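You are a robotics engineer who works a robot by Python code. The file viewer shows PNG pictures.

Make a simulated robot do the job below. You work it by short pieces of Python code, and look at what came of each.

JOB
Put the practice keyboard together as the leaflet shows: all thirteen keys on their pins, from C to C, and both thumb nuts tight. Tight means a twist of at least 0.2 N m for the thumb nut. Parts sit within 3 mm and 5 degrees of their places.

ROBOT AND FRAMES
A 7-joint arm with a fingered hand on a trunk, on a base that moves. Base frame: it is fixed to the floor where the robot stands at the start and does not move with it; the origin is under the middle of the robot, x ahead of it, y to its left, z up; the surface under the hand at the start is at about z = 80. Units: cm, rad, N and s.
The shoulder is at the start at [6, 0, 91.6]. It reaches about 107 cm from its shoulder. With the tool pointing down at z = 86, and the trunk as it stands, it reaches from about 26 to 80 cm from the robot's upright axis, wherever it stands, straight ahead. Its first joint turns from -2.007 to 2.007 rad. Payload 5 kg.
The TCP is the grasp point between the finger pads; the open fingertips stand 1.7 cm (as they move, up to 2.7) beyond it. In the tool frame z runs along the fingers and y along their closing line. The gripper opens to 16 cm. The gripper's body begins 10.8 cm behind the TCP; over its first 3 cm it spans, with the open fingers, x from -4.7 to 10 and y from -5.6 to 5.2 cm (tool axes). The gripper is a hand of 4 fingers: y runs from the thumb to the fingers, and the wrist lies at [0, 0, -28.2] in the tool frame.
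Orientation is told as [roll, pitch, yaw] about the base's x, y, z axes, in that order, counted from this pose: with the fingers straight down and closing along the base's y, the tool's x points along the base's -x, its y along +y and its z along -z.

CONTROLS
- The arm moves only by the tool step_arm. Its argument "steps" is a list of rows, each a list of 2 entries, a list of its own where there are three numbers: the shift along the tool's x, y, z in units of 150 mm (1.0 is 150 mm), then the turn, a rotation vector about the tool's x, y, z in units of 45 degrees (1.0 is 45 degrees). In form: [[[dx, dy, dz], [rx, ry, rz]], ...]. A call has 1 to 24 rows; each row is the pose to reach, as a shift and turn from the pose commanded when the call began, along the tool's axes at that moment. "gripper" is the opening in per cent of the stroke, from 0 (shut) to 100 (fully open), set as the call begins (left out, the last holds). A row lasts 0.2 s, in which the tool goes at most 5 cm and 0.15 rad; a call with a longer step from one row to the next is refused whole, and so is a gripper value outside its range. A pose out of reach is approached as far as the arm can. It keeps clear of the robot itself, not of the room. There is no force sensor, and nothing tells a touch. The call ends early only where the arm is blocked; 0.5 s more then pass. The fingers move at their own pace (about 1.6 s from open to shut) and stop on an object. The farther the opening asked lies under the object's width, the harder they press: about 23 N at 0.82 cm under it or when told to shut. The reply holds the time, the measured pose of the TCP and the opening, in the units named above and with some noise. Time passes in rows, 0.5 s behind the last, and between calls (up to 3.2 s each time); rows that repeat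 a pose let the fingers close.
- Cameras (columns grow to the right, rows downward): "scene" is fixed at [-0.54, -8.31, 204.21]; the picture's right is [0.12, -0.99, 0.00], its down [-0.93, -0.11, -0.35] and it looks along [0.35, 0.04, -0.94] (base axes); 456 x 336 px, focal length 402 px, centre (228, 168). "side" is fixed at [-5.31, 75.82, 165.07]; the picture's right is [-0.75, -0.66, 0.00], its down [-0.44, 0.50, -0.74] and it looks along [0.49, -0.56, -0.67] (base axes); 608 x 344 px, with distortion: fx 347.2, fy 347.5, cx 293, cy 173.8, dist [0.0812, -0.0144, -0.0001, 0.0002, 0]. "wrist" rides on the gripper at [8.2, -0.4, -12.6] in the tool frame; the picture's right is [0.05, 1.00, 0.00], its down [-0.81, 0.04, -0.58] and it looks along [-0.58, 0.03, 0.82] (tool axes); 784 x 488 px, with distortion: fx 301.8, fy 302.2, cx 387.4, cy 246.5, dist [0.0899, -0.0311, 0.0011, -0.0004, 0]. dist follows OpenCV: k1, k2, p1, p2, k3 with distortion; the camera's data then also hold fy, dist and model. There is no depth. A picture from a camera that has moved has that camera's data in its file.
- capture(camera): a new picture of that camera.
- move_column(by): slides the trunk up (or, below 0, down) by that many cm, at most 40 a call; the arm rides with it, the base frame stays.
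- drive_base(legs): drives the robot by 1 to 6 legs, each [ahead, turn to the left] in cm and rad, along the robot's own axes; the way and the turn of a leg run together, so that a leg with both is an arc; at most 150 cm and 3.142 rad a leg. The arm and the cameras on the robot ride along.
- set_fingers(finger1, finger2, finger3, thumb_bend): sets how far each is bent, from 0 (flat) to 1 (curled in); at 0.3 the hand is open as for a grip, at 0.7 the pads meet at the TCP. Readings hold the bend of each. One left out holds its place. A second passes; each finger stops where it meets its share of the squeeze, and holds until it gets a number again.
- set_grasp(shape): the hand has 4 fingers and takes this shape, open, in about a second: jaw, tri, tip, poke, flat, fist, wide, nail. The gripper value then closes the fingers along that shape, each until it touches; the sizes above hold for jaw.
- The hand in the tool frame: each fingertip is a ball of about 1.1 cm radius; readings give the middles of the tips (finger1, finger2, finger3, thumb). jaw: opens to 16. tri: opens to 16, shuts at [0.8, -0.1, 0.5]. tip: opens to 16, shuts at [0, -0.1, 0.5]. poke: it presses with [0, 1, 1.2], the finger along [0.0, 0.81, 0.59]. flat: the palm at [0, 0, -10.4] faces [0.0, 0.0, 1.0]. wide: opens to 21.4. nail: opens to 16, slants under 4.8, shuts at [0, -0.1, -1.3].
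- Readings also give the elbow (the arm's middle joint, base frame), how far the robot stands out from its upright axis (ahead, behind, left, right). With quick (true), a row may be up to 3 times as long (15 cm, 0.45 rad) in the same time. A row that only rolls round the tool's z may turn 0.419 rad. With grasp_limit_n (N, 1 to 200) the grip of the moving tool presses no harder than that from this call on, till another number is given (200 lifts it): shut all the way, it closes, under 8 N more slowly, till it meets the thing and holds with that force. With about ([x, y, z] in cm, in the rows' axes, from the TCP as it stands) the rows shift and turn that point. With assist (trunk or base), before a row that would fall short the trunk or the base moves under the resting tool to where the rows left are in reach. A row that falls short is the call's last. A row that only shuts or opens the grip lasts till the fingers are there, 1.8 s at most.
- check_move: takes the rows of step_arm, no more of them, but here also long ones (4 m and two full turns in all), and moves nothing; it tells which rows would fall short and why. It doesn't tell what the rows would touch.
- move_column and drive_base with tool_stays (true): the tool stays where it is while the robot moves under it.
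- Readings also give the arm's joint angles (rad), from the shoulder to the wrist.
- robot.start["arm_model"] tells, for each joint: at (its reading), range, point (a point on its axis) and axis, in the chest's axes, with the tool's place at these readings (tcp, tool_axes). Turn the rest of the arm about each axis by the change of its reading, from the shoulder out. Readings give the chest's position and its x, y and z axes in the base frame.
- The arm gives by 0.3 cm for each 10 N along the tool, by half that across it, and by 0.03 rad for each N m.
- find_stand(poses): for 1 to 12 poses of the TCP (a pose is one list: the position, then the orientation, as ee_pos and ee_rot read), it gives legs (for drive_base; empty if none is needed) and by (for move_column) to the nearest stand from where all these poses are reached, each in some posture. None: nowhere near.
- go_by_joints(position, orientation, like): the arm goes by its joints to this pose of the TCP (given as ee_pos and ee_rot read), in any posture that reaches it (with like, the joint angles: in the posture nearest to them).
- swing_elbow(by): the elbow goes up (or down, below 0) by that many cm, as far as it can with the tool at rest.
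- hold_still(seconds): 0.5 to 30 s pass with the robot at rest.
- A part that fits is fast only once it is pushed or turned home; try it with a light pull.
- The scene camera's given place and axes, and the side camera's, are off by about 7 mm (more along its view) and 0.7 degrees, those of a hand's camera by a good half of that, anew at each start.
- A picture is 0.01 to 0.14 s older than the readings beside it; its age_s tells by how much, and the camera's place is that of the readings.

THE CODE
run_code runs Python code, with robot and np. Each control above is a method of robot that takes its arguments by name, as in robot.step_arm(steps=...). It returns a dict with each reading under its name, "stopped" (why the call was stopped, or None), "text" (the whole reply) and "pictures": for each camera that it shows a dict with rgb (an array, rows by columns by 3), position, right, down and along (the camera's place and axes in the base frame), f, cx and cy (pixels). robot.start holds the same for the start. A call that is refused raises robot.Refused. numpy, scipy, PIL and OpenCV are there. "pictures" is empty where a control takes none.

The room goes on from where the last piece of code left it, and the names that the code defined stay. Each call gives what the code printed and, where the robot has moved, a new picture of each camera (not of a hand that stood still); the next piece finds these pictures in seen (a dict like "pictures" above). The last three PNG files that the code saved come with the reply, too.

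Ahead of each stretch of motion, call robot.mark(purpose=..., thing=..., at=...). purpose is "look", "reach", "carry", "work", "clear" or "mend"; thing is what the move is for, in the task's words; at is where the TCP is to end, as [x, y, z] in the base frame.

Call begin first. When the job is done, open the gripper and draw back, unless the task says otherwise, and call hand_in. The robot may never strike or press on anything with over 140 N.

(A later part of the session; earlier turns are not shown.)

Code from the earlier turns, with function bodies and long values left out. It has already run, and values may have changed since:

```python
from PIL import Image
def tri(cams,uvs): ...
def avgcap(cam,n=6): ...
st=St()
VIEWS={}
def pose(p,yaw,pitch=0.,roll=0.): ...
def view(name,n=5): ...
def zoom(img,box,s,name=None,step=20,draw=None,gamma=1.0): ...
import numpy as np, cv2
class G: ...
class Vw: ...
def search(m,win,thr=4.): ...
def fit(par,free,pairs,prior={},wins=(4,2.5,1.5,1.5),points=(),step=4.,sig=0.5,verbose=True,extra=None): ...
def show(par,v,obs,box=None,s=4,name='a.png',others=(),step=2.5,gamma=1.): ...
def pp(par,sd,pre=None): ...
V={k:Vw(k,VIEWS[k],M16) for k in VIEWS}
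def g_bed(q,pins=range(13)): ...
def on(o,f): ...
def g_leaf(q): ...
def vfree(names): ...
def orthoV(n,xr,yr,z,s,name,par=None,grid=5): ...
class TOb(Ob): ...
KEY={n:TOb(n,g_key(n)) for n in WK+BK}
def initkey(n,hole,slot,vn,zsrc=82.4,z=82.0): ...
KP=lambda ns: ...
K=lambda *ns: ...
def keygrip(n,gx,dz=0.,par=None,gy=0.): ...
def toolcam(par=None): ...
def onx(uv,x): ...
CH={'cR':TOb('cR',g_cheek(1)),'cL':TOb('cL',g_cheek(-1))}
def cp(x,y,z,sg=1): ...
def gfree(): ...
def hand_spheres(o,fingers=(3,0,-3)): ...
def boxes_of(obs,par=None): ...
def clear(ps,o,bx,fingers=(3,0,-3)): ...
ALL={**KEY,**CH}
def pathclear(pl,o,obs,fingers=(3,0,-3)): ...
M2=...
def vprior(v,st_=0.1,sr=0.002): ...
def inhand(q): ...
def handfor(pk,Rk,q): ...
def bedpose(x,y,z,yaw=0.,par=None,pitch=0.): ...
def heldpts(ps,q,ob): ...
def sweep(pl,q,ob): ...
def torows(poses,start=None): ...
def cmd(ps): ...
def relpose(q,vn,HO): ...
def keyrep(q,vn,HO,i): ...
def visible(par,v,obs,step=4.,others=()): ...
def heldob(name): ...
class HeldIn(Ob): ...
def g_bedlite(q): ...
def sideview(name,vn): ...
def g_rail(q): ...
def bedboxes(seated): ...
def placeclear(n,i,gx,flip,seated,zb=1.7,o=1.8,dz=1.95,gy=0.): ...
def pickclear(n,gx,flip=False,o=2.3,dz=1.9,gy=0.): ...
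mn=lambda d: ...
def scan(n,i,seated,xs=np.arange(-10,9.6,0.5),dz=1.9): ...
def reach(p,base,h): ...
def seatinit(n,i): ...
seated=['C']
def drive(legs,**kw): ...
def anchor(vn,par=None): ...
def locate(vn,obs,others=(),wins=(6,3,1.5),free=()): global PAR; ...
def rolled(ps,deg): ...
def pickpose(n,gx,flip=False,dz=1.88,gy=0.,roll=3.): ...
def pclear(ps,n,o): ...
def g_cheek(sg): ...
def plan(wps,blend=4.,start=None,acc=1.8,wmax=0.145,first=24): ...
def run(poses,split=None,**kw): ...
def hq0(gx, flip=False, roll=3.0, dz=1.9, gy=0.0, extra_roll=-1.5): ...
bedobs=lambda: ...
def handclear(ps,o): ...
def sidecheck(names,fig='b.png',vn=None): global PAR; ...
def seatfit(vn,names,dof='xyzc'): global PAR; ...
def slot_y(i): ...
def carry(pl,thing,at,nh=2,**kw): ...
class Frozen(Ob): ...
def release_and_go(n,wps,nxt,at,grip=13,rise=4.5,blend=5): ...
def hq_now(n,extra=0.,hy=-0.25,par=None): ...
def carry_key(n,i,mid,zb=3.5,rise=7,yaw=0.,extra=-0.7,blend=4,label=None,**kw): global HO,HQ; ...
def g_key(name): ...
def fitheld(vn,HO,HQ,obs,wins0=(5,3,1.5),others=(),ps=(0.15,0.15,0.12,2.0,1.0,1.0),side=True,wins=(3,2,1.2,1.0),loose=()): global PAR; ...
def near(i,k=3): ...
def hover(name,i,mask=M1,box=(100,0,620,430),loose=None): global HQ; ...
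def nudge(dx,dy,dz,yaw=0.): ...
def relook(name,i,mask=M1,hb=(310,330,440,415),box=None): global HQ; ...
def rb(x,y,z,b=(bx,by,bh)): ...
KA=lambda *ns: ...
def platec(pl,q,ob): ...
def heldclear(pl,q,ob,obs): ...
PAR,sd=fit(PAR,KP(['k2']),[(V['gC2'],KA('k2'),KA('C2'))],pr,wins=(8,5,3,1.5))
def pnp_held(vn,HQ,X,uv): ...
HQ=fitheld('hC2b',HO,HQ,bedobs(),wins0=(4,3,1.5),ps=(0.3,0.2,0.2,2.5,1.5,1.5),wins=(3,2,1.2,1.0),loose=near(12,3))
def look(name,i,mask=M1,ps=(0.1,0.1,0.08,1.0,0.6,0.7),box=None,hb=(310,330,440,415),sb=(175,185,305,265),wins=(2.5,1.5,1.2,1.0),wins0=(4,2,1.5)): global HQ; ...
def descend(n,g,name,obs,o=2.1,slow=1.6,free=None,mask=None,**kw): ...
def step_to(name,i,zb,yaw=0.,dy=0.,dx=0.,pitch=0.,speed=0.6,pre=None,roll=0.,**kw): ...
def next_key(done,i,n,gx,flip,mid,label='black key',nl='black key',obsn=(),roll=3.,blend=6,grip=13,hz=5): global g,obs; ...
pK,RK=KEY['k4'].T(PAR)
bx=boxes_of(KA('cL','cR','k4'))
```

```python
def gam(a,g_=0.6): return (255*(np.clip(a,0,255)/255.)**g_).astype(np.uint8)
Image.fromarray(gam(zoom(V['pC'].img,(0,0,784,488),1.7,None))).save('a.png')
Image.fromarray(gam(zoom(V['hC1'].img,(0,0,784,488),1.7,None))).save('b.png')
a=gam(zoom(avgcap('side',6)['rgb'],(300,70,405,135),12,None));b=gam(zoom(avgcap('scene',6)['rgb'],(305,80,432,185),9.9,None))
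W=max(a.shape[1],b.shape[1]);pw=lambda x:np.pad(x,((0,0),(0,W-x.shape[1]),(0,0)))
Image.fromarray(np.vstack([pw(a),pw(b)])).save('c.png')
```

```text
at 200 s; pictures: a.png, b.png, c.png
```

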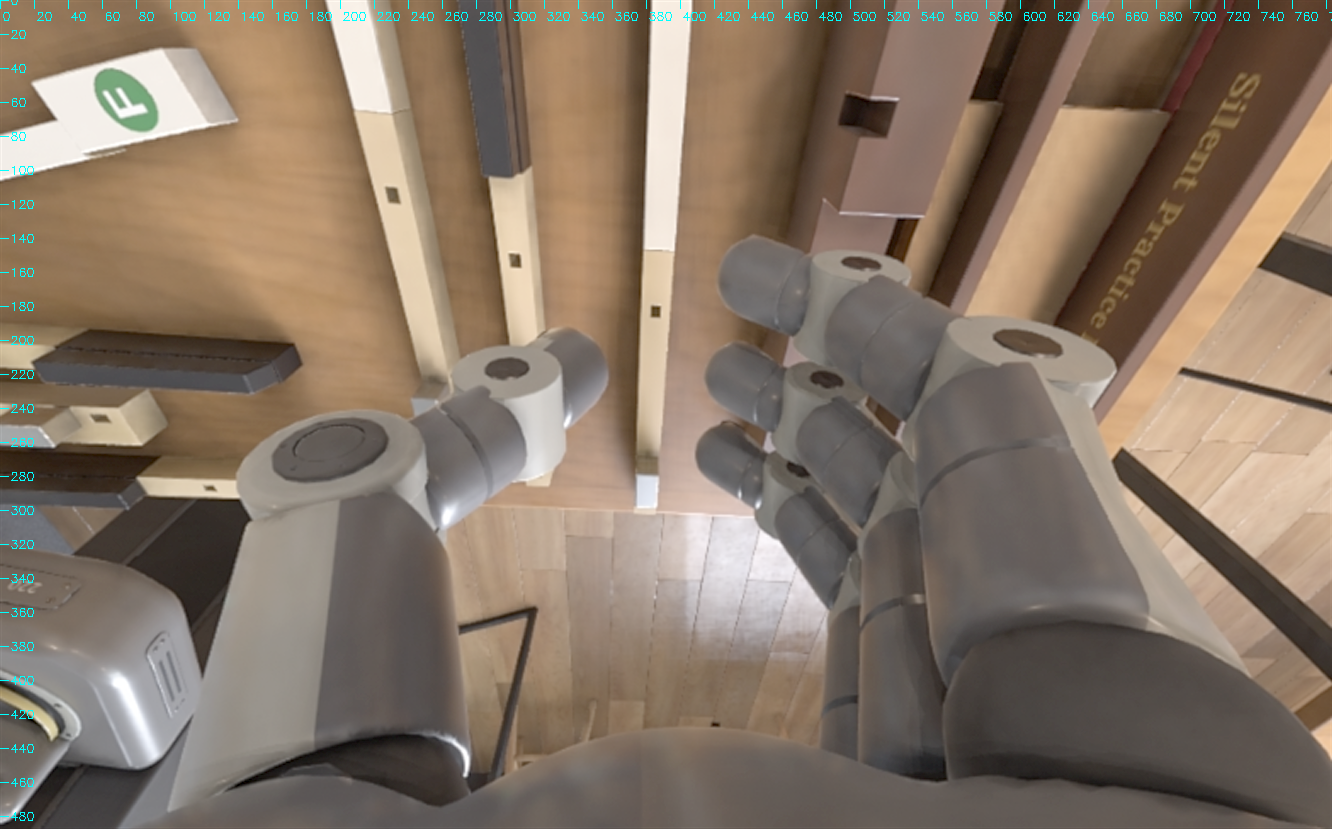

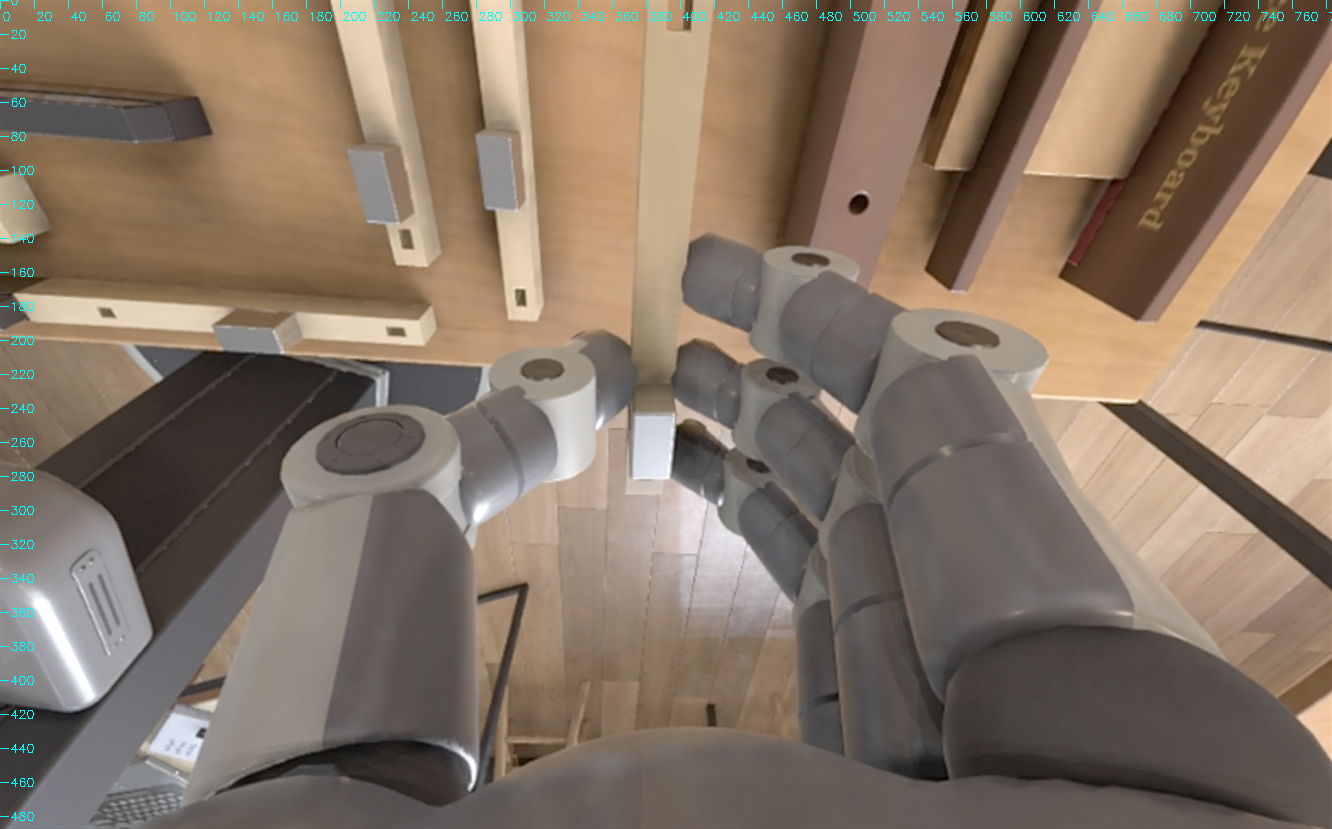

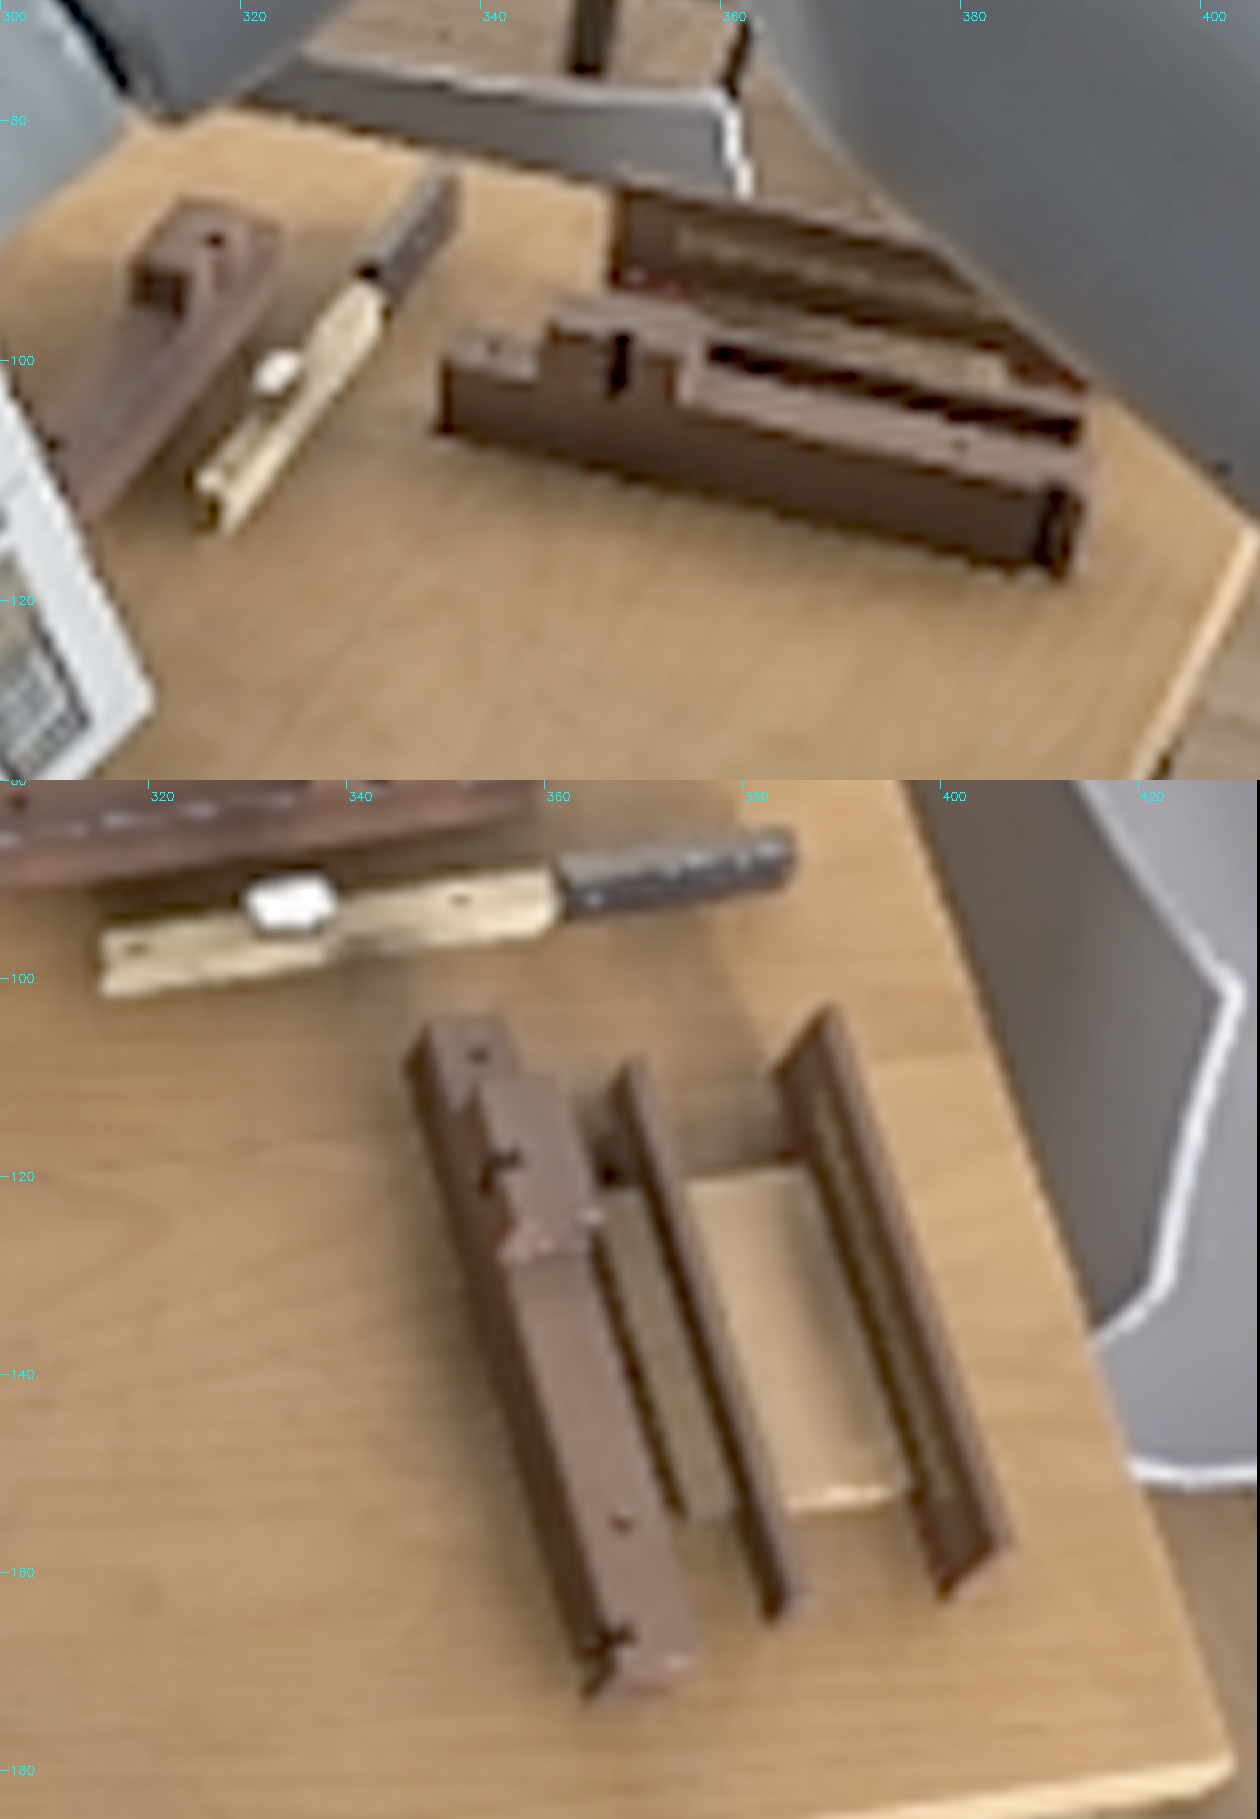

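```python
cS=V['sc1'].cam(PAR);c1=V['hC1'].cam(PAR);c0=V['pE0'].cam(PAR);cp=V['pC'].cam(PAR);ck=V['pk1'].cam(PAR);cg=V['gk1'].cam(PAR)
pR,RR=CH['cR'].T(PAR)
def T_(nm,*a):
    X,e=tri(a[0::2],[np.array(u,float) for u in a[1::2]]);print(nm,np.round(X,2),'cR frame',np.round(RR.T@(X-pR),2),e)
T_('slip near top in',c1,(559,170.5),c0,(216,186),cS,(384.3,163))
T_('slip near top out',c1,(568,171),c0,(216,192.5))
T_('slip near bottom',c1,(545,159.5),c0,(224,175.5),cS,(382.5,165))
T_('board near top in',c1,(669.5,189),ck,(709,312.5),cS,(405.5,157.5))
T_('board near top out',c1,(681,189),ck,(718,312))
T_('board near bottom',c1,(623.5,162),ck,(657,270),cS,(400.3,162.7))
T_('holder near top in',c1,(549,99.5),c0,(265,161.5))
T_('slip far top',c0,(437,187),cS,(368.5,108.7))
T_('holder far top in',c0,(392.5,161.5),cp,(573,59))
Image.fromarray(gam(zoom(V['pE0'].img,(200,130,520,280),4.2,None))).save('a.png')
Image.fromarray(gam(zoom(V['gC'].img,(400,0,784,300),3.4,None))).save('b.png')
Image.fromarray(gam(zoom(V['pk1'].img,(560,60,784,340),4,None))).save('c.png')
```

```text
slip near top in [ 50.66 -54.09  82.99] cR frame [-20.77  -4.99   3.01] [array([-1.2 , -0.42]), array([-0.44, -1.57]), array([ 0.69, -0.21])]
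slip near top out [ 50.86 -54.61  83.36] cR frame [-20.72  -5.53   3.38] [array([0.72, 0.76]), array([ 0.45, -0.65])]
slip near bottom [ 50.64 -54.01  81.06] cR frame [-20.77  -4.9    1.08] [array([-0.31,  0.66]), array([ 0.44, -0.26]), array([ 0.08, -0.06])]
board near top in [ 52.21 -59.79  85.29] cR frame [-20.73 -10.89   5.31] [array([-0.61, -0.8 ]), array([0.02, 0.57]), array([ 0.12, -0.02])]
board near top out [ 52.36 -60.74  85.09] cR frame [-20.83 -11.85   5.11] [array([-0.43,  0.11]), array([ 0.39, -0.03])]
board near bottom [ 52.22 -59.96  80.55] cR frame [-20.76 -11.06   0.57] [array([-0.38, -0.14]), array([1.34, 0.09]), array([-0.12,  0.15])]
holder near top in [ 54.18 -51.74  80.9 ] cR frame [-16.77  -3.61   0.92] [array([-0.41, -0.33]), array([-0.15,  0.35])]
slip far top [ 70.41 -49.39  82.16] cR frame [-0.48 -5.48  2.18] [array([ 0.06, -0.74]), array([ 0.21, -0.05])]
holder far top in [ 65.62 -47.76  83.37] cR frame [-4.69 -2.68  3.39] [array([1.48, 0.84]), array([-2.5 ,  2.75])]
at 200 s; pictures: a.png, b.png, c.png
```

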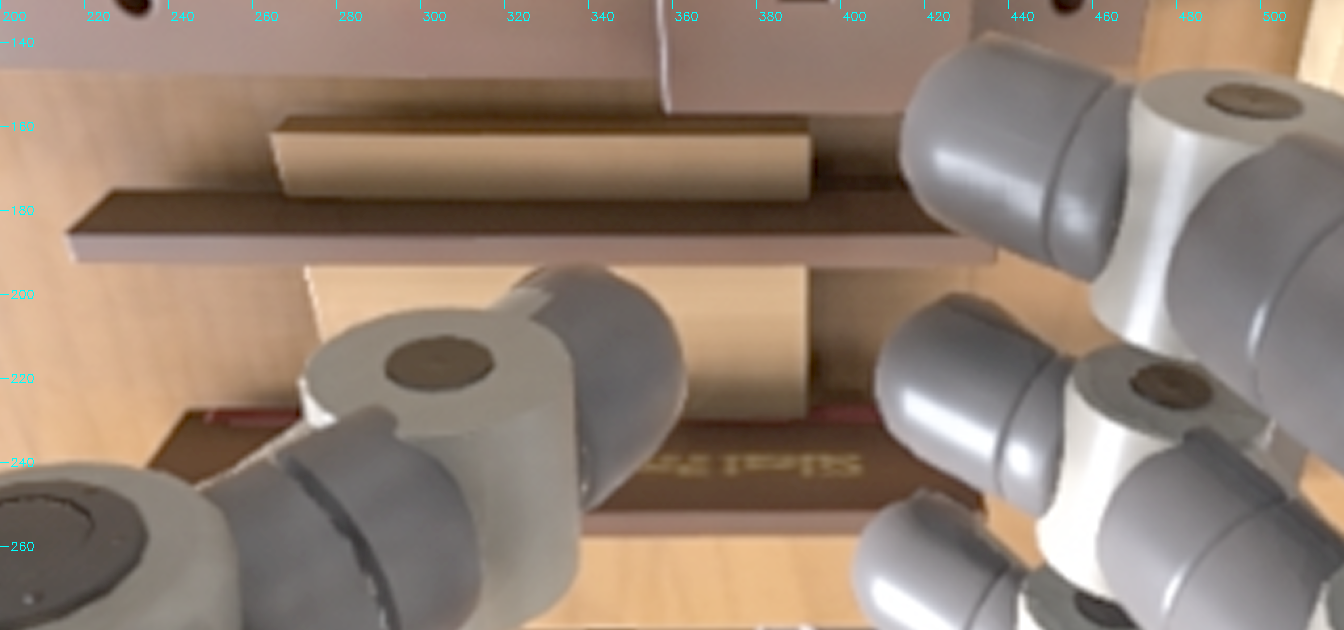

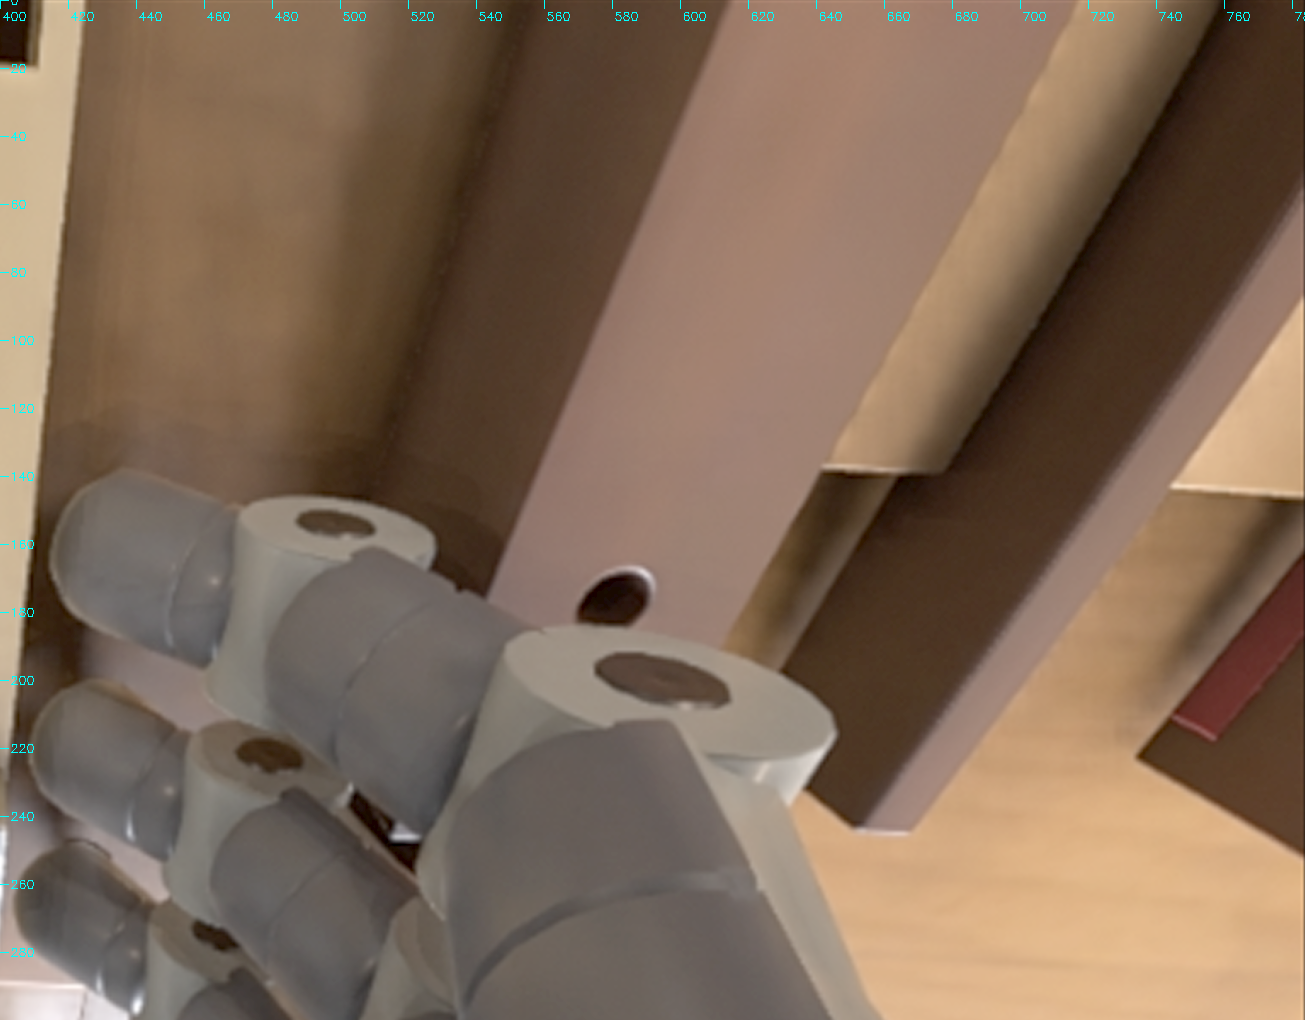

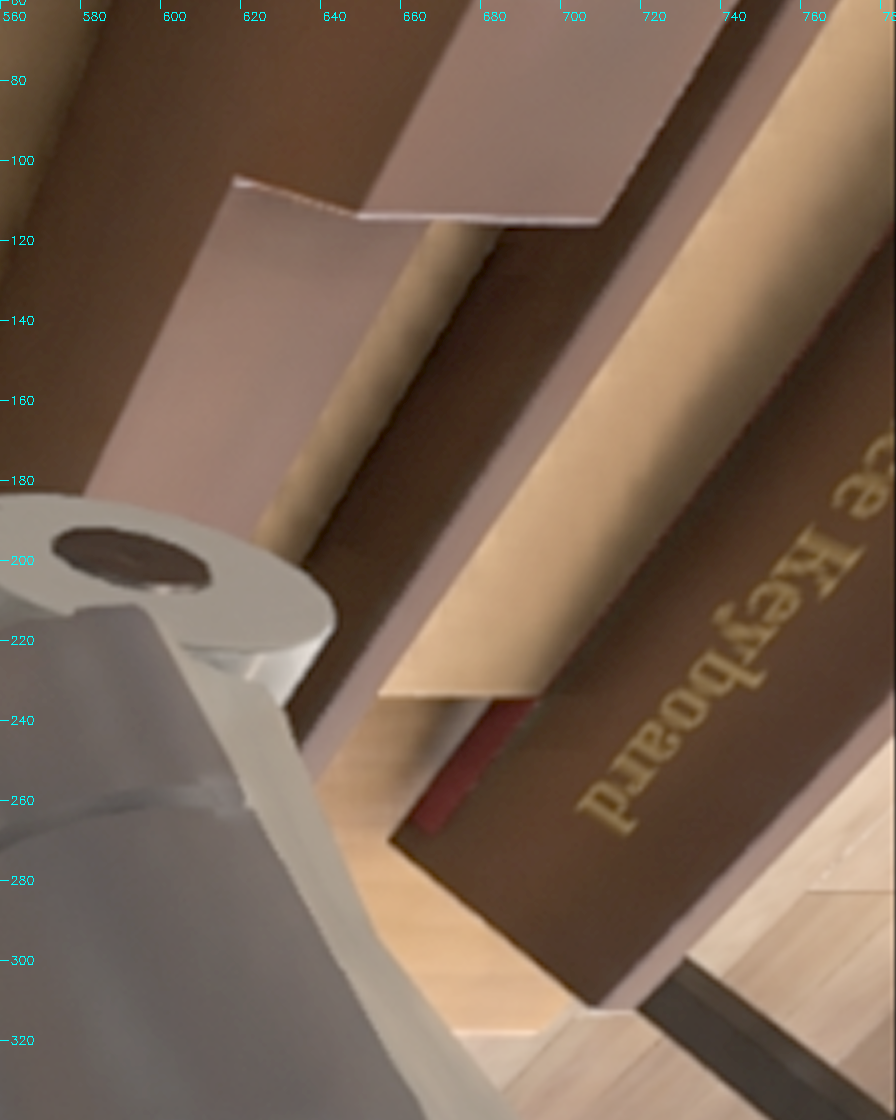

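```python
def g_slip(q):
    g=G();g.box(-q['s_L']/2,q['s_L']/2,-q['s_t']/2,q['s_t']/2,0,q['s_h'],wb=0.7);return g
def g_board(q):
    g=G();g.box(-q['n_L']/2,q['n_L']/2,-q['n_t']/2,q['n_t']/2,0,q['n_h'],wb=0.7);return g
def g_hold(q):
    g=G();L=q['h_L']/2
    for y0,y1 in((q['h_y0'],q['h_y1']),(q['h_y2'],q['h_y3']),(q['h_y4'],q['h_y5'])): g.box(-L,L,y0,y1,0,q['h_h'],w=0)
    H=q['h_h']
    g.seg((-L,q['h_y5'],H),(L,q['h_y5'],H));g.seg((-L,q['h_y5'],0),(L,q['h_y5'],0),.5)
    for x in(-L,L):
        g.seg((x,q['h_y4'],H),(x,q['h_y5'],H));g.seg((x,q['h_y2'],H),(x,q['h_y3'],H))
    return g
SLIP=TOb('slip',g_slip);BOARD=TOb('board',g_board);HOLD=TOb('hold',g_hold)
def setp(n,loc,c):
    w=pR+RR@np.array([loc[0],loc[1],0]);PAR.update({n+'.x':w[0],n+'.y':w[1],n+'.z':loc[2],n+'.a':0.,n+'.b':0.,n+'.c':c})
setp('slip',(-10.6,-5.3,0.7),PAR['cR.c']);setp('board',(-10.6,-11.35,0.6),PAR['cR.c']);setp('hold',(-10.6,-8.3,0),PAR['cR.c'])
PAR.update(s_L=20.3,s_t=0.75,s_h=2.4,n_L=20.3,n_t=0.8,n_h=4.6,h_L=12.2,h_h=1.1,h_y0=-5,h_y1=-3.5,h_y2=-2.5,h_y3=2.5,h_y4=3.5,h_y5=4.9)
ALL.update(slip=SLIP,board=BOARD,hold=HOLD)
fr=['slip.'+k for k in 'xyzc']+['board.'+k for k in 'xyzc']+['hold.'+k for k in 'xyc']+['s_L','s_t','s_h','n_L','n_t','n_h','h_L','h_h']
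pr={k:(PAR[k],0.02 if k[-2:]=='.c' else 0.5) for k in fr}
vs=['pE0','pC','gC','hC1','pk1','gk1','sc1']
q,sd=fit(PAR,fr,[(V[n],[SLIP,BOARD,HOLD],[CH['cR']]) for n in vs],pr,wins=(6,4,2.5,1.5,1.2),step=3)
print({k:(round(q[k],3),round(sd[k],3)) for k in fr} if isinstance(sd,dict) else {k:round(q[k],3) for k in fr})
PAR=q
a=show(PAR,V['pE0'],[SLIP,BOARD,HOLD],(200,130,520,280),4,None,others=[CH['cR']],gamma=0.6);b=show(PAR,V['hC1'],[SLIP,BOARD,HOLD],(464,0,784,220),4,None,others=[CH['cR']],gamma=0.6)
Image.fromarray(np.vstack([a,b])).save('a.png')
show(PAR,V['pk1'],[SLIP,BOARD,HOLD],(560,0,784,340),4,'b.png',others=[CH['cR']],gamma=0.6);
```

```text
pE0/slip n=146 med 0.12 in0.5 0.94;  pE0/board n=52 med 0.13 in0.5 1.00;  pE0/hold n=101 med 0.12 in0.5 0.75;  pC/slip n=84 med 0.21 in0.5 0.86;  pC/board n=83 med 0.21 in0.5 0.96;  pC/hold n=25 med 0.21 in0.5 0.80;  gC/slip n=95 med 0.10 in0.5 0.85;  gC/board n=22 med 0.37 in0.5 0.95;  gC/hold n=36 med 0.22 in0.5 0.86;  hC1/slip n=94 med 0.15 in0.5 0.96;  hC1/board n=91 med 0.18 in0.5 0.97;  hC1/hold n=53 med 0.19 in0.5 0.96;  pk1/slip n=86 med 0.16 in0.5 0.95;  pk1/board n=64 med 0.15 in0.5 1.00;  pk1/hold n=7 med 0.07 in0.5 1.00;  gk1/slip n=57 med 0.11 in0.5 0.98;  gk1/board n=25 med 0.34 in0.5 1.00;  gk1/hold n=5 med 1.11 in0.5 0.00;  sc1/slip n=45 med 0.49 in0.5 0.56;  sc1/board n=50 med 0.48 in0.5 0.54;  sc1/hold n=28 med 0.64 in0.5 0.29;
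{'slip.x': (60.533, np.float64(0.104)), 'slip.y': (-52.003, np.float64(0.028)), 'slip.z': (0.391, np.float64(0.016)), 'slip.c': (0.26, np.float64(0.0)), 'board.x': (61.999, np.float64(0.071)), 'board.y': (-57.81, np.float64(0.023)), 'board.z': (0.396, np.float64(0.015)), 'board.c': (0.259, np.float64(0.001)), 'hold.x': (61.23, np.float64(0.005)), 'hold.y': (-54.791, np.float64(0.012)), 'hold.c': (0.26, np.float64(0.001)), 's_L': (20.366, np.float64(0.215)), 's_t': (0.701, np.float64(0.004)), 's_h': (2.529, np.float64(0.015)), 'n_L': (20.259, np.float64(0.147)), 'n_t': (0.699, np.float64(0.006)), 'n_h': (4.735, np.float64(0.009)), 'h_L': (11.965, np.float64(0.01)), 'h_h': (1.231, np.float64(0.02))}
at 200 s; pictures: a.png, b.png
```

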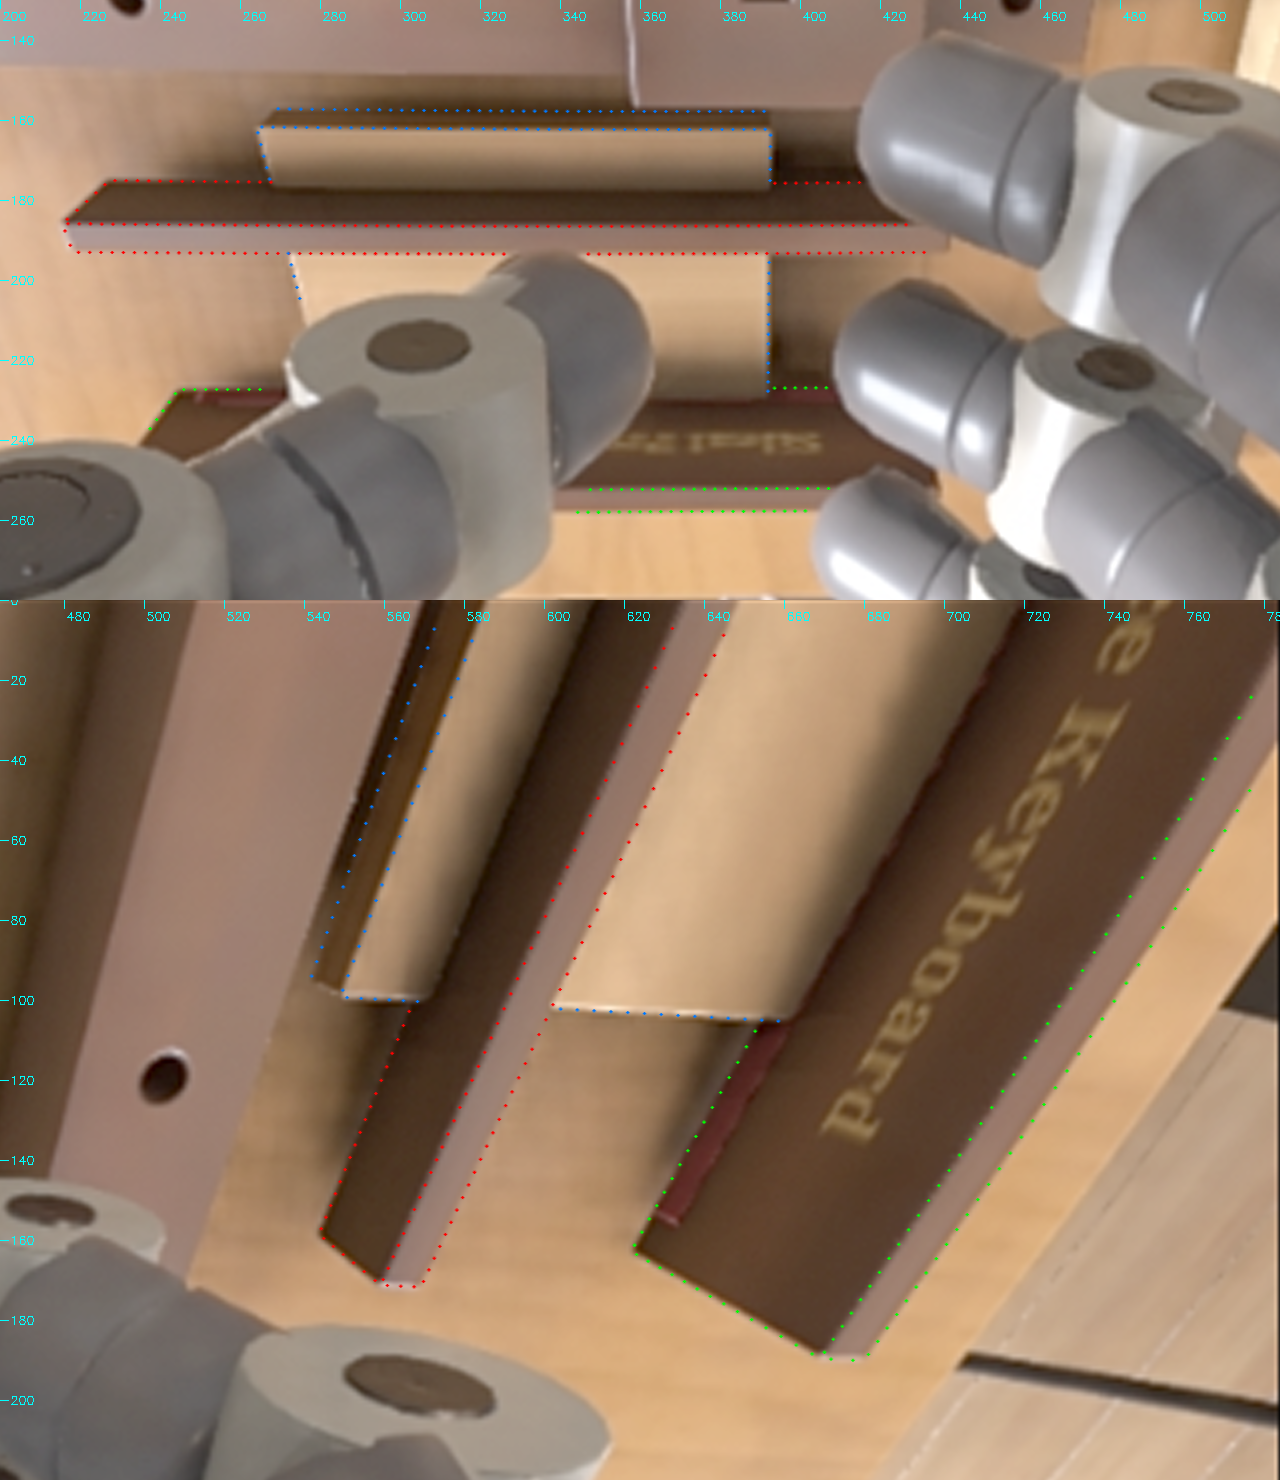

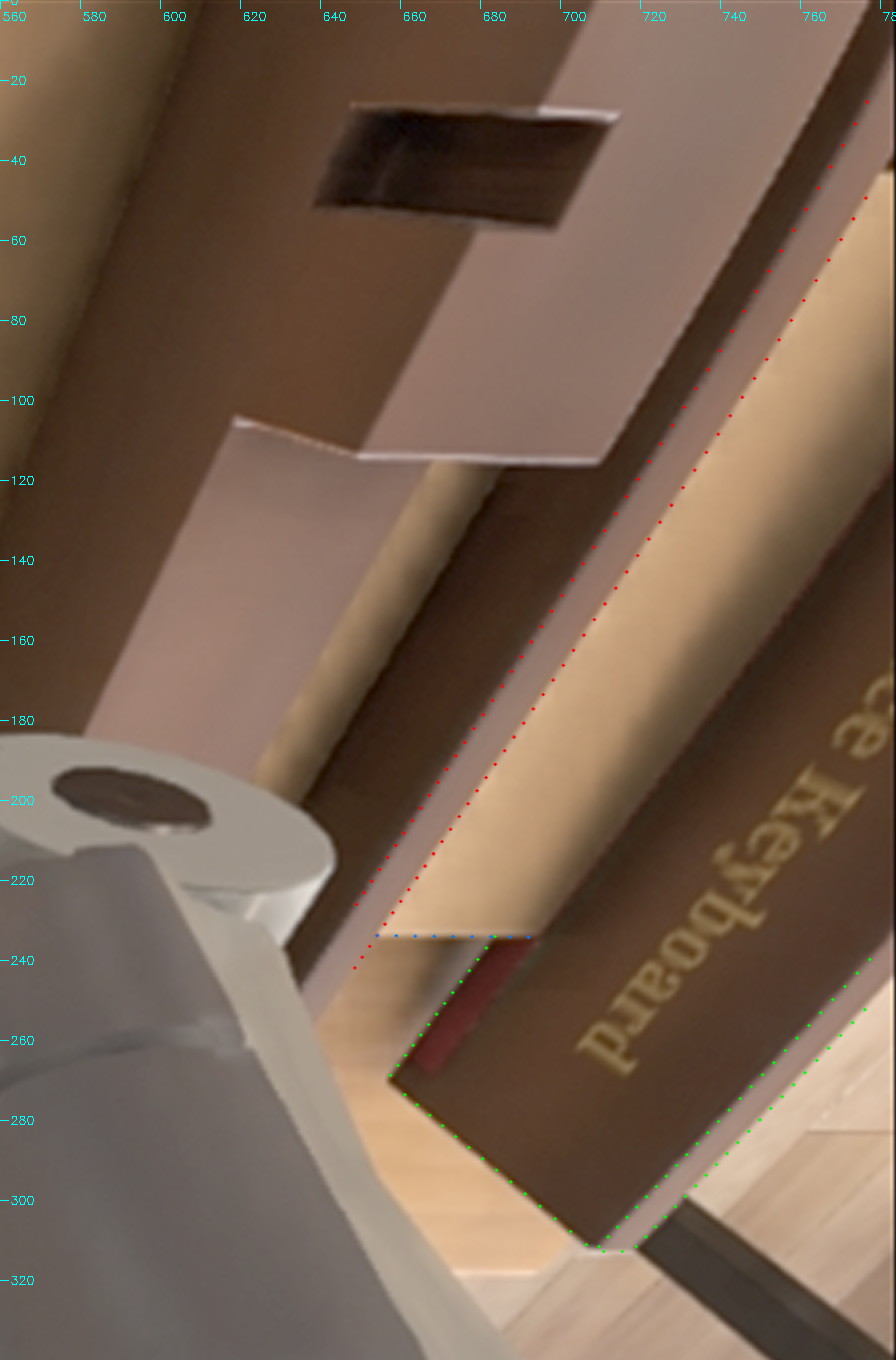

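```python
for n in('slip','board'):
    p,R=ALL[n].T(PAR);B=ALL[n].geo(PAR)[1]
    for b in B:
        c=np.array([[b[i],b[j],b[k]] for i in(0,3) for j in(1,4) for k in(2,5)])@R.T+p;L=(c-pK)@RK;print(n,np.round(L.min(0),2),np.round(L.max(0),2))
bx=boxes_of(KA('cL','cR','slip','board','hold'))
for flip in(0,1):
  for gx in(-9,-8.5,-8,-7,-6.5,-6,-5.5):
    g=pickpose('k4',gx,flip,gy=-0.15 if flip else 0.15,roll=3,dz=2.0);print(flip,gx,clear(g,2.1,bx))
cs=[V['sc1'].cam(PAR),V['sd1'].cam(PAR)]
for nm,a,b in[('chair top front',(429.5,101),(360,78)),('chair top back',(401.5,27),(325,74))]:
    X,e=tri(cs,[np.array(a,float),np.array(b,float)]);print(nm,np.round(X,1),np.round(RK.T@(X-pK),1),e)
for uv in((428.5,179.5),(397,81),(381,42)): print(np.round(RK.T@(np.ravel(cS.onz(np.array(uv,float),80))-pK),1))
```

```text
slip [-4.05  7.42  0.39] [-3.04 27.79  2.92]
board [-10.05   7.64   0.4 ] [-9.01 27.91  5.13]
0 -9 {}
0 -8.5 {}
0 -8 {}
0 -7 {}
0 -6.5 {}
0 -6 {'cL': (0.58, 'T')}
0 -5.5 {'cL': (0.14, 'T')}
1 -9 {'cL': (0.6, '1'), 'board': (0.74, 'T')}
1 -8.5 {'cL': (0.1, '1'), 'board': (0.87, 'T')}
1 -8 {'cL': (-0.39, '1')}
1 -7 {'cL': (-0.98, '1')}
1 -6.5 {'cL': (-0.98, '1')}
1 -6 {'cL': (-0.98, '1')}
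1 -5.5 {'cL': (-0.98, '1')}
chair top front [ 76.7 -71.   80.6] [-26.2   7.2   0.6] [array([-0.01, -0.09]), array([0.05, 0.03])]
chair top back [ 96.  -60.1  85.3] [-21.  -14.3   5.3] [array([-0.43, 16.93]), array([-7.79, -8.29])]
[-16.5  34.7   0. ]
[-17.9  -2.7   0. ]
[-17.2 -19.9   0. ]
at 200 s; pictures: none, as the robot has not moved
```

```python
g=pickpose('k4',-8.9,1,gy=-0.15,roll=3.,dz=1.9)
bh=st.last['robot x, y, heading'][2];hd=np.array([np.cos(bh),np.sin(bh),0])
hv=(g[0]+[0,0,7.8]-23*hd,g[1]);print(hv[0])
wps=[pose([50,5,92.5],-20,0,3),hv]
r=release_and_go('black key',wps,'black key',g[0],blend=8)
if r is not None:
    seated.append('k1');seatinit('k1',6)
    drive([[23,0]])
    sidecheck(['k1'])
    view('pk4',4);V['pk4']=Vw('pk4',VIEWS['pk4'],M2)
    obs=KA('k4','cL','cR','slip','board')
    locate('pk4',obs,free=['k4'])
    show(PAR,V['pk4'],obs,(0,0,784,488),1.7,'a.png',step=4)
```

```text
[ 57.45672245 -44.47739644  89.67967482]
22 rows; check: every row is in reach
fingertips at the last pose, as now bent (base frame): [[57.7, -41.2, 88.8], [58.5, -44.1, 88.8], [59.2, -47.0, 88.8], [55.6, -44.9, 89.0]]
t 201.2 pos [48.98, 39.89, 86.76] rpy [ 4.98  2.01 31.97] open 2.18 stop None | err [-0.02  0.09 -0.07] [ 0.04 -0.2   0.06] q [-0.552, 0.883, 0.759, 1.546, -0.887, 1.143, -1.33]
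t 206.1 pos [57.21, -44.49, 89.38] rpy [ 3.040e+00  6.000e-02 -7.403e+01] open 1.92 stop None | err [-0.25 -0.01 -0.3 ] [ 0.07 -0.02  0.17] q [0.545, 0.85, 0.307, 1.29, -0.543, 1.182, -1.169]
t 208.2 pos [79.14, -52.15, 89.34] rpy [ 3.040e+00 -6.000e-02 -7.391e+01] open 1.92 stop None | err [ 0.13 -0.22 -0.34] [-0.04 -0.05  0.05] q [0.545, 0.848, 0.307, 1.293, -0.543, 1.178, -1.168]
[-0.45   0.26  -0.348] [20.92  -7.42  -0.344] None
k1 height at head 0.06, balance 0.04, rear 0.03
  pk4/k4 n=189 med 0.32 in0.5 0.70;  pk4/cL n=75 med 0.60 in0.5 0.49;  pk4/slip n=60 med 0.13 in0.5 0.83;  pk4/board n=79 med 0.23 in0.5 0.81;
moved {'k4.x': 0.03, 'k4.y': 0.08, 'k4.c': 0.05}
pk4~x=-0.057(0.014) pk4~y=0.010(0.013) pk4~z=0.035(0.021) pk4~a=0.052(0.105) pk4~b=-0.088(0.080) pk4~c=-0.037(0.034)
anchor shift [ 0.102 -0.209 -0.271] rot [ 0.02 -0.12 -0.04]
at 208 s; pictures: scene, wrist, side, b.png, a.png
```

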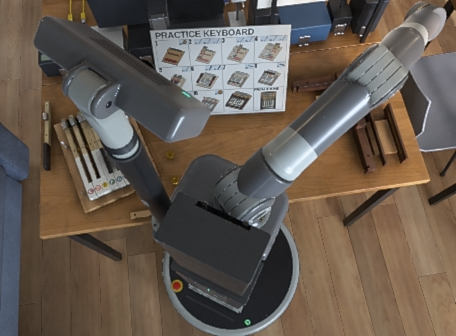

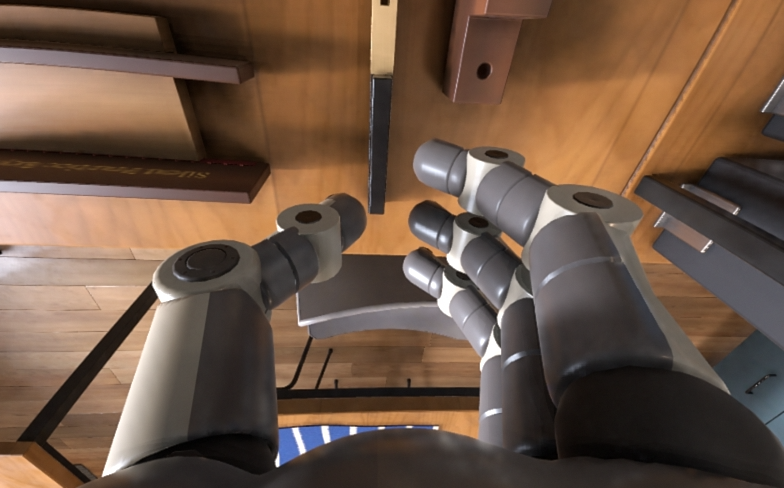

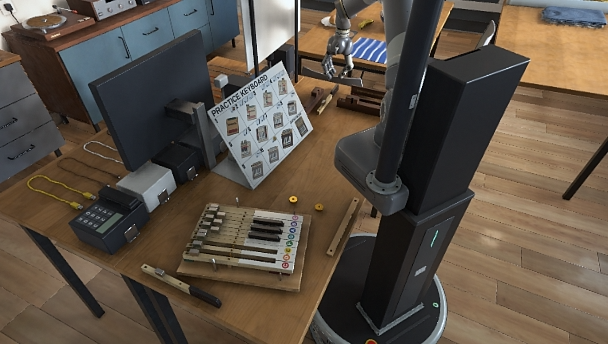

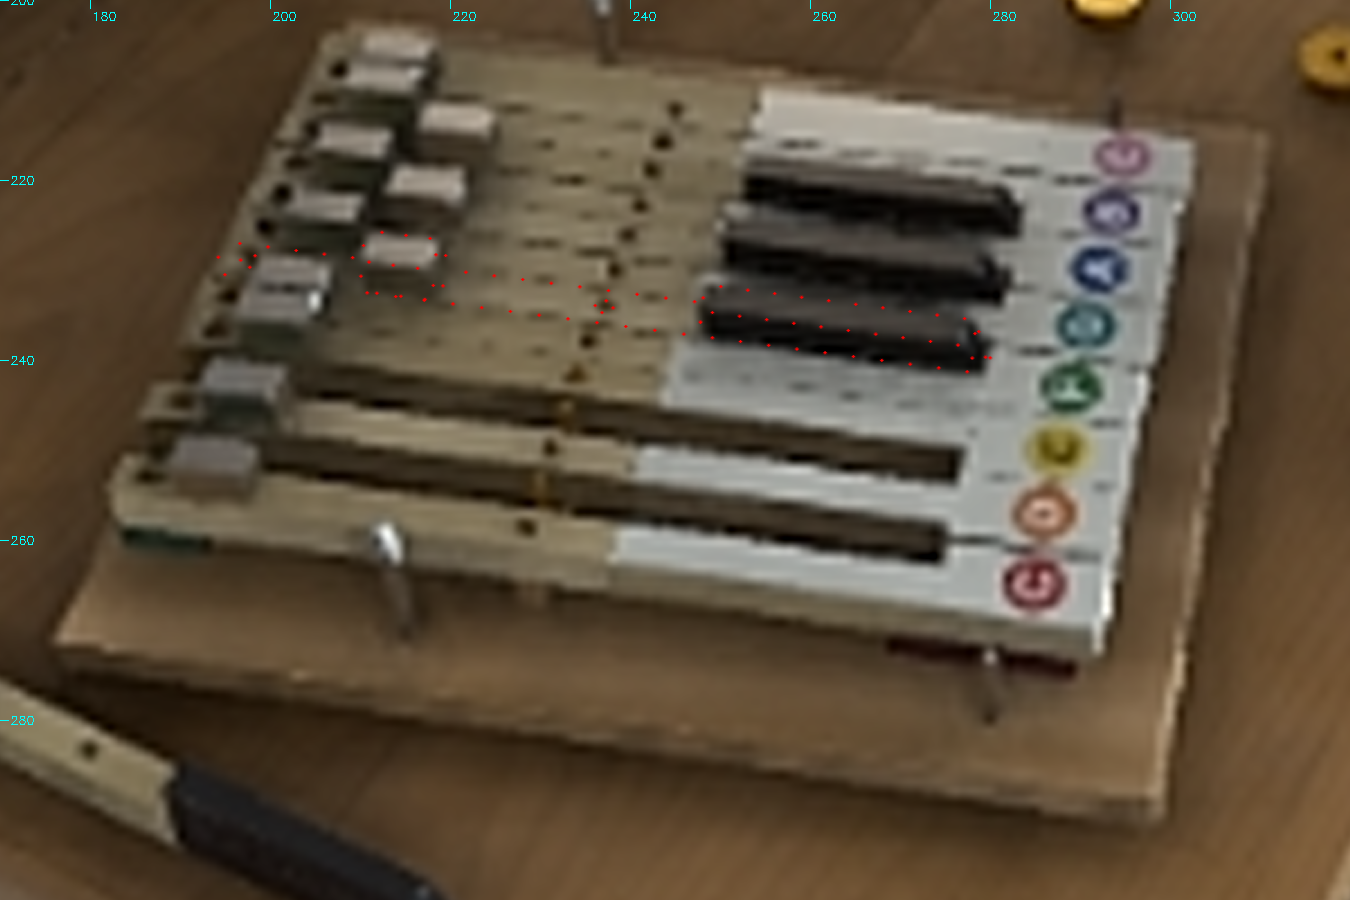

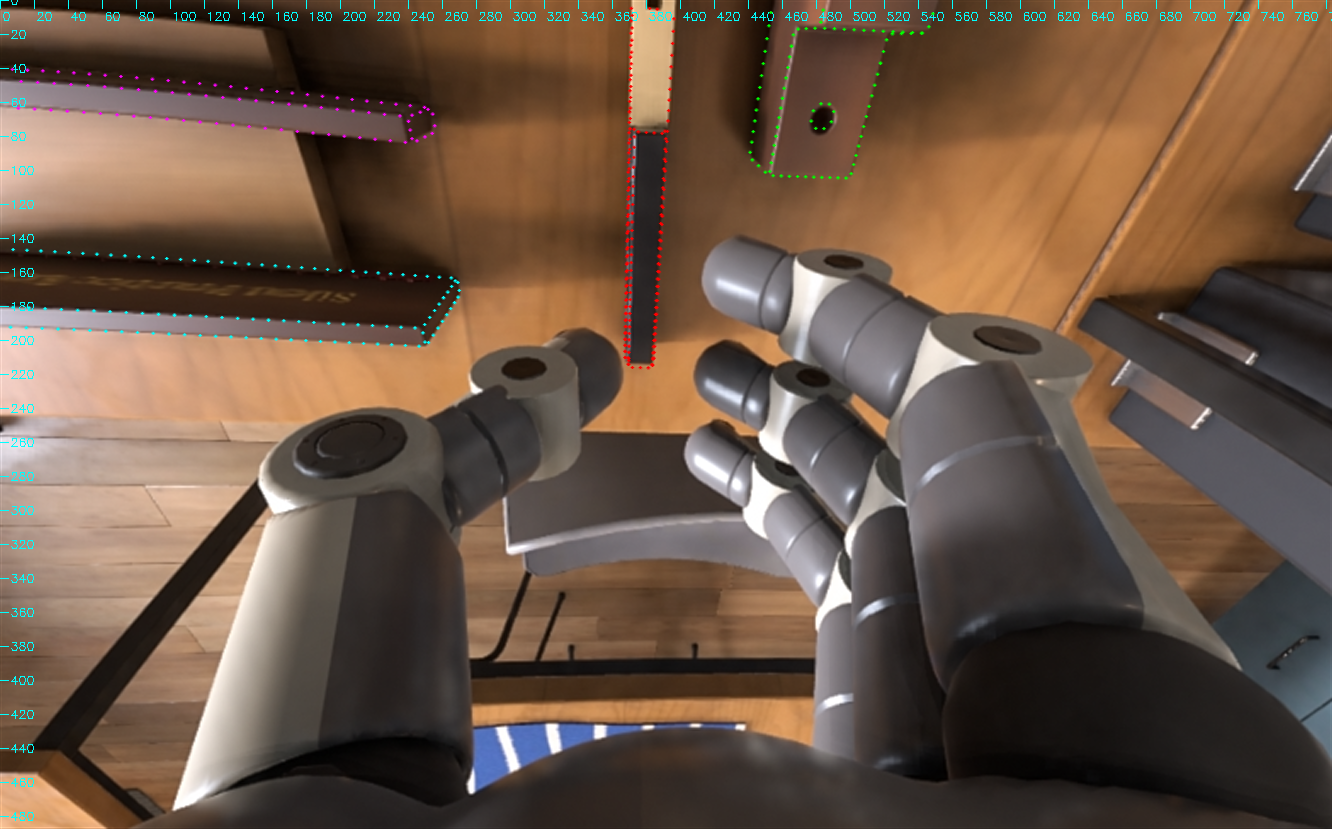

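```python
c=V['pk4'].cam(PAR)
for uv in((375,309),(440,305),(298,323)): print(np.round(RK.T@(np.ravel(c.onz(np.array(uv,float),80.6))-pK),1))
g=pickpose('k4',-8.95,1,gy=-0.15,roll=3.,dz=1.95)
descend('k4',g,'gk4',obs)
show(PAR,V['gk4'],obs,(0,0,784,488),1.7,'a.png',step=4)
```

```text
[-24.2  -0.5   0.6]
[-23.6  -7.1   0.6]
[-26.2   7.4   0.6]
clear {'cL': (0.48, '1'), 'board': (0.77, 'T')}
5 rows; check: every row is in reach
fingertips at the last pose, as now bent (base frame): [[80.4, -48.8, 81.2], [81.2, -51.7, 81.2], [82.0, -54.6, 81.2], [77.0, -52.9, 81.3]]
t 209.6 pos [79.15, -52.42, 81.94] rpy [  2.75   0.   -74.08] open 1.91 stop None | err [ 0.02 -0.13  0.11] [-0.07  0.24  0.06] q [0.536, 0.956, 0.29, 1.299, -0.529, 1.045, -1.117]
  gk4/k4 n=254 med 0.42 in0.5 0.59;  gk4/cL n=73 med 0.77 in0.5 0.42;  gk4/slip n=21 med 0.16 in0.5 0.90;  gk4/board n=39 med 0.31 in0.5 0.56;
moved {'k4.x': 0.01, 'k4.y': 0.04, 'k4.c': 0.17}
gk4~x=-0.107(0.009) gk4~y=0.071(0.009) gk4~z=0.074(0.016) gk4~a=0.039(0.098) gk4~b=-0.113(0.084) gk4~c=-0.023(0.046)
anchor shift [-0.054 -0.035  0.259] rot [-0.04  0.05  0.13]
TCP in part frame [-9.01 -0.04  2.11] rpy [ 2.940e+00 -2.000e-02 -7.401e+01]
at 210 s; pictures: scene, wrist, side, a.png
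```

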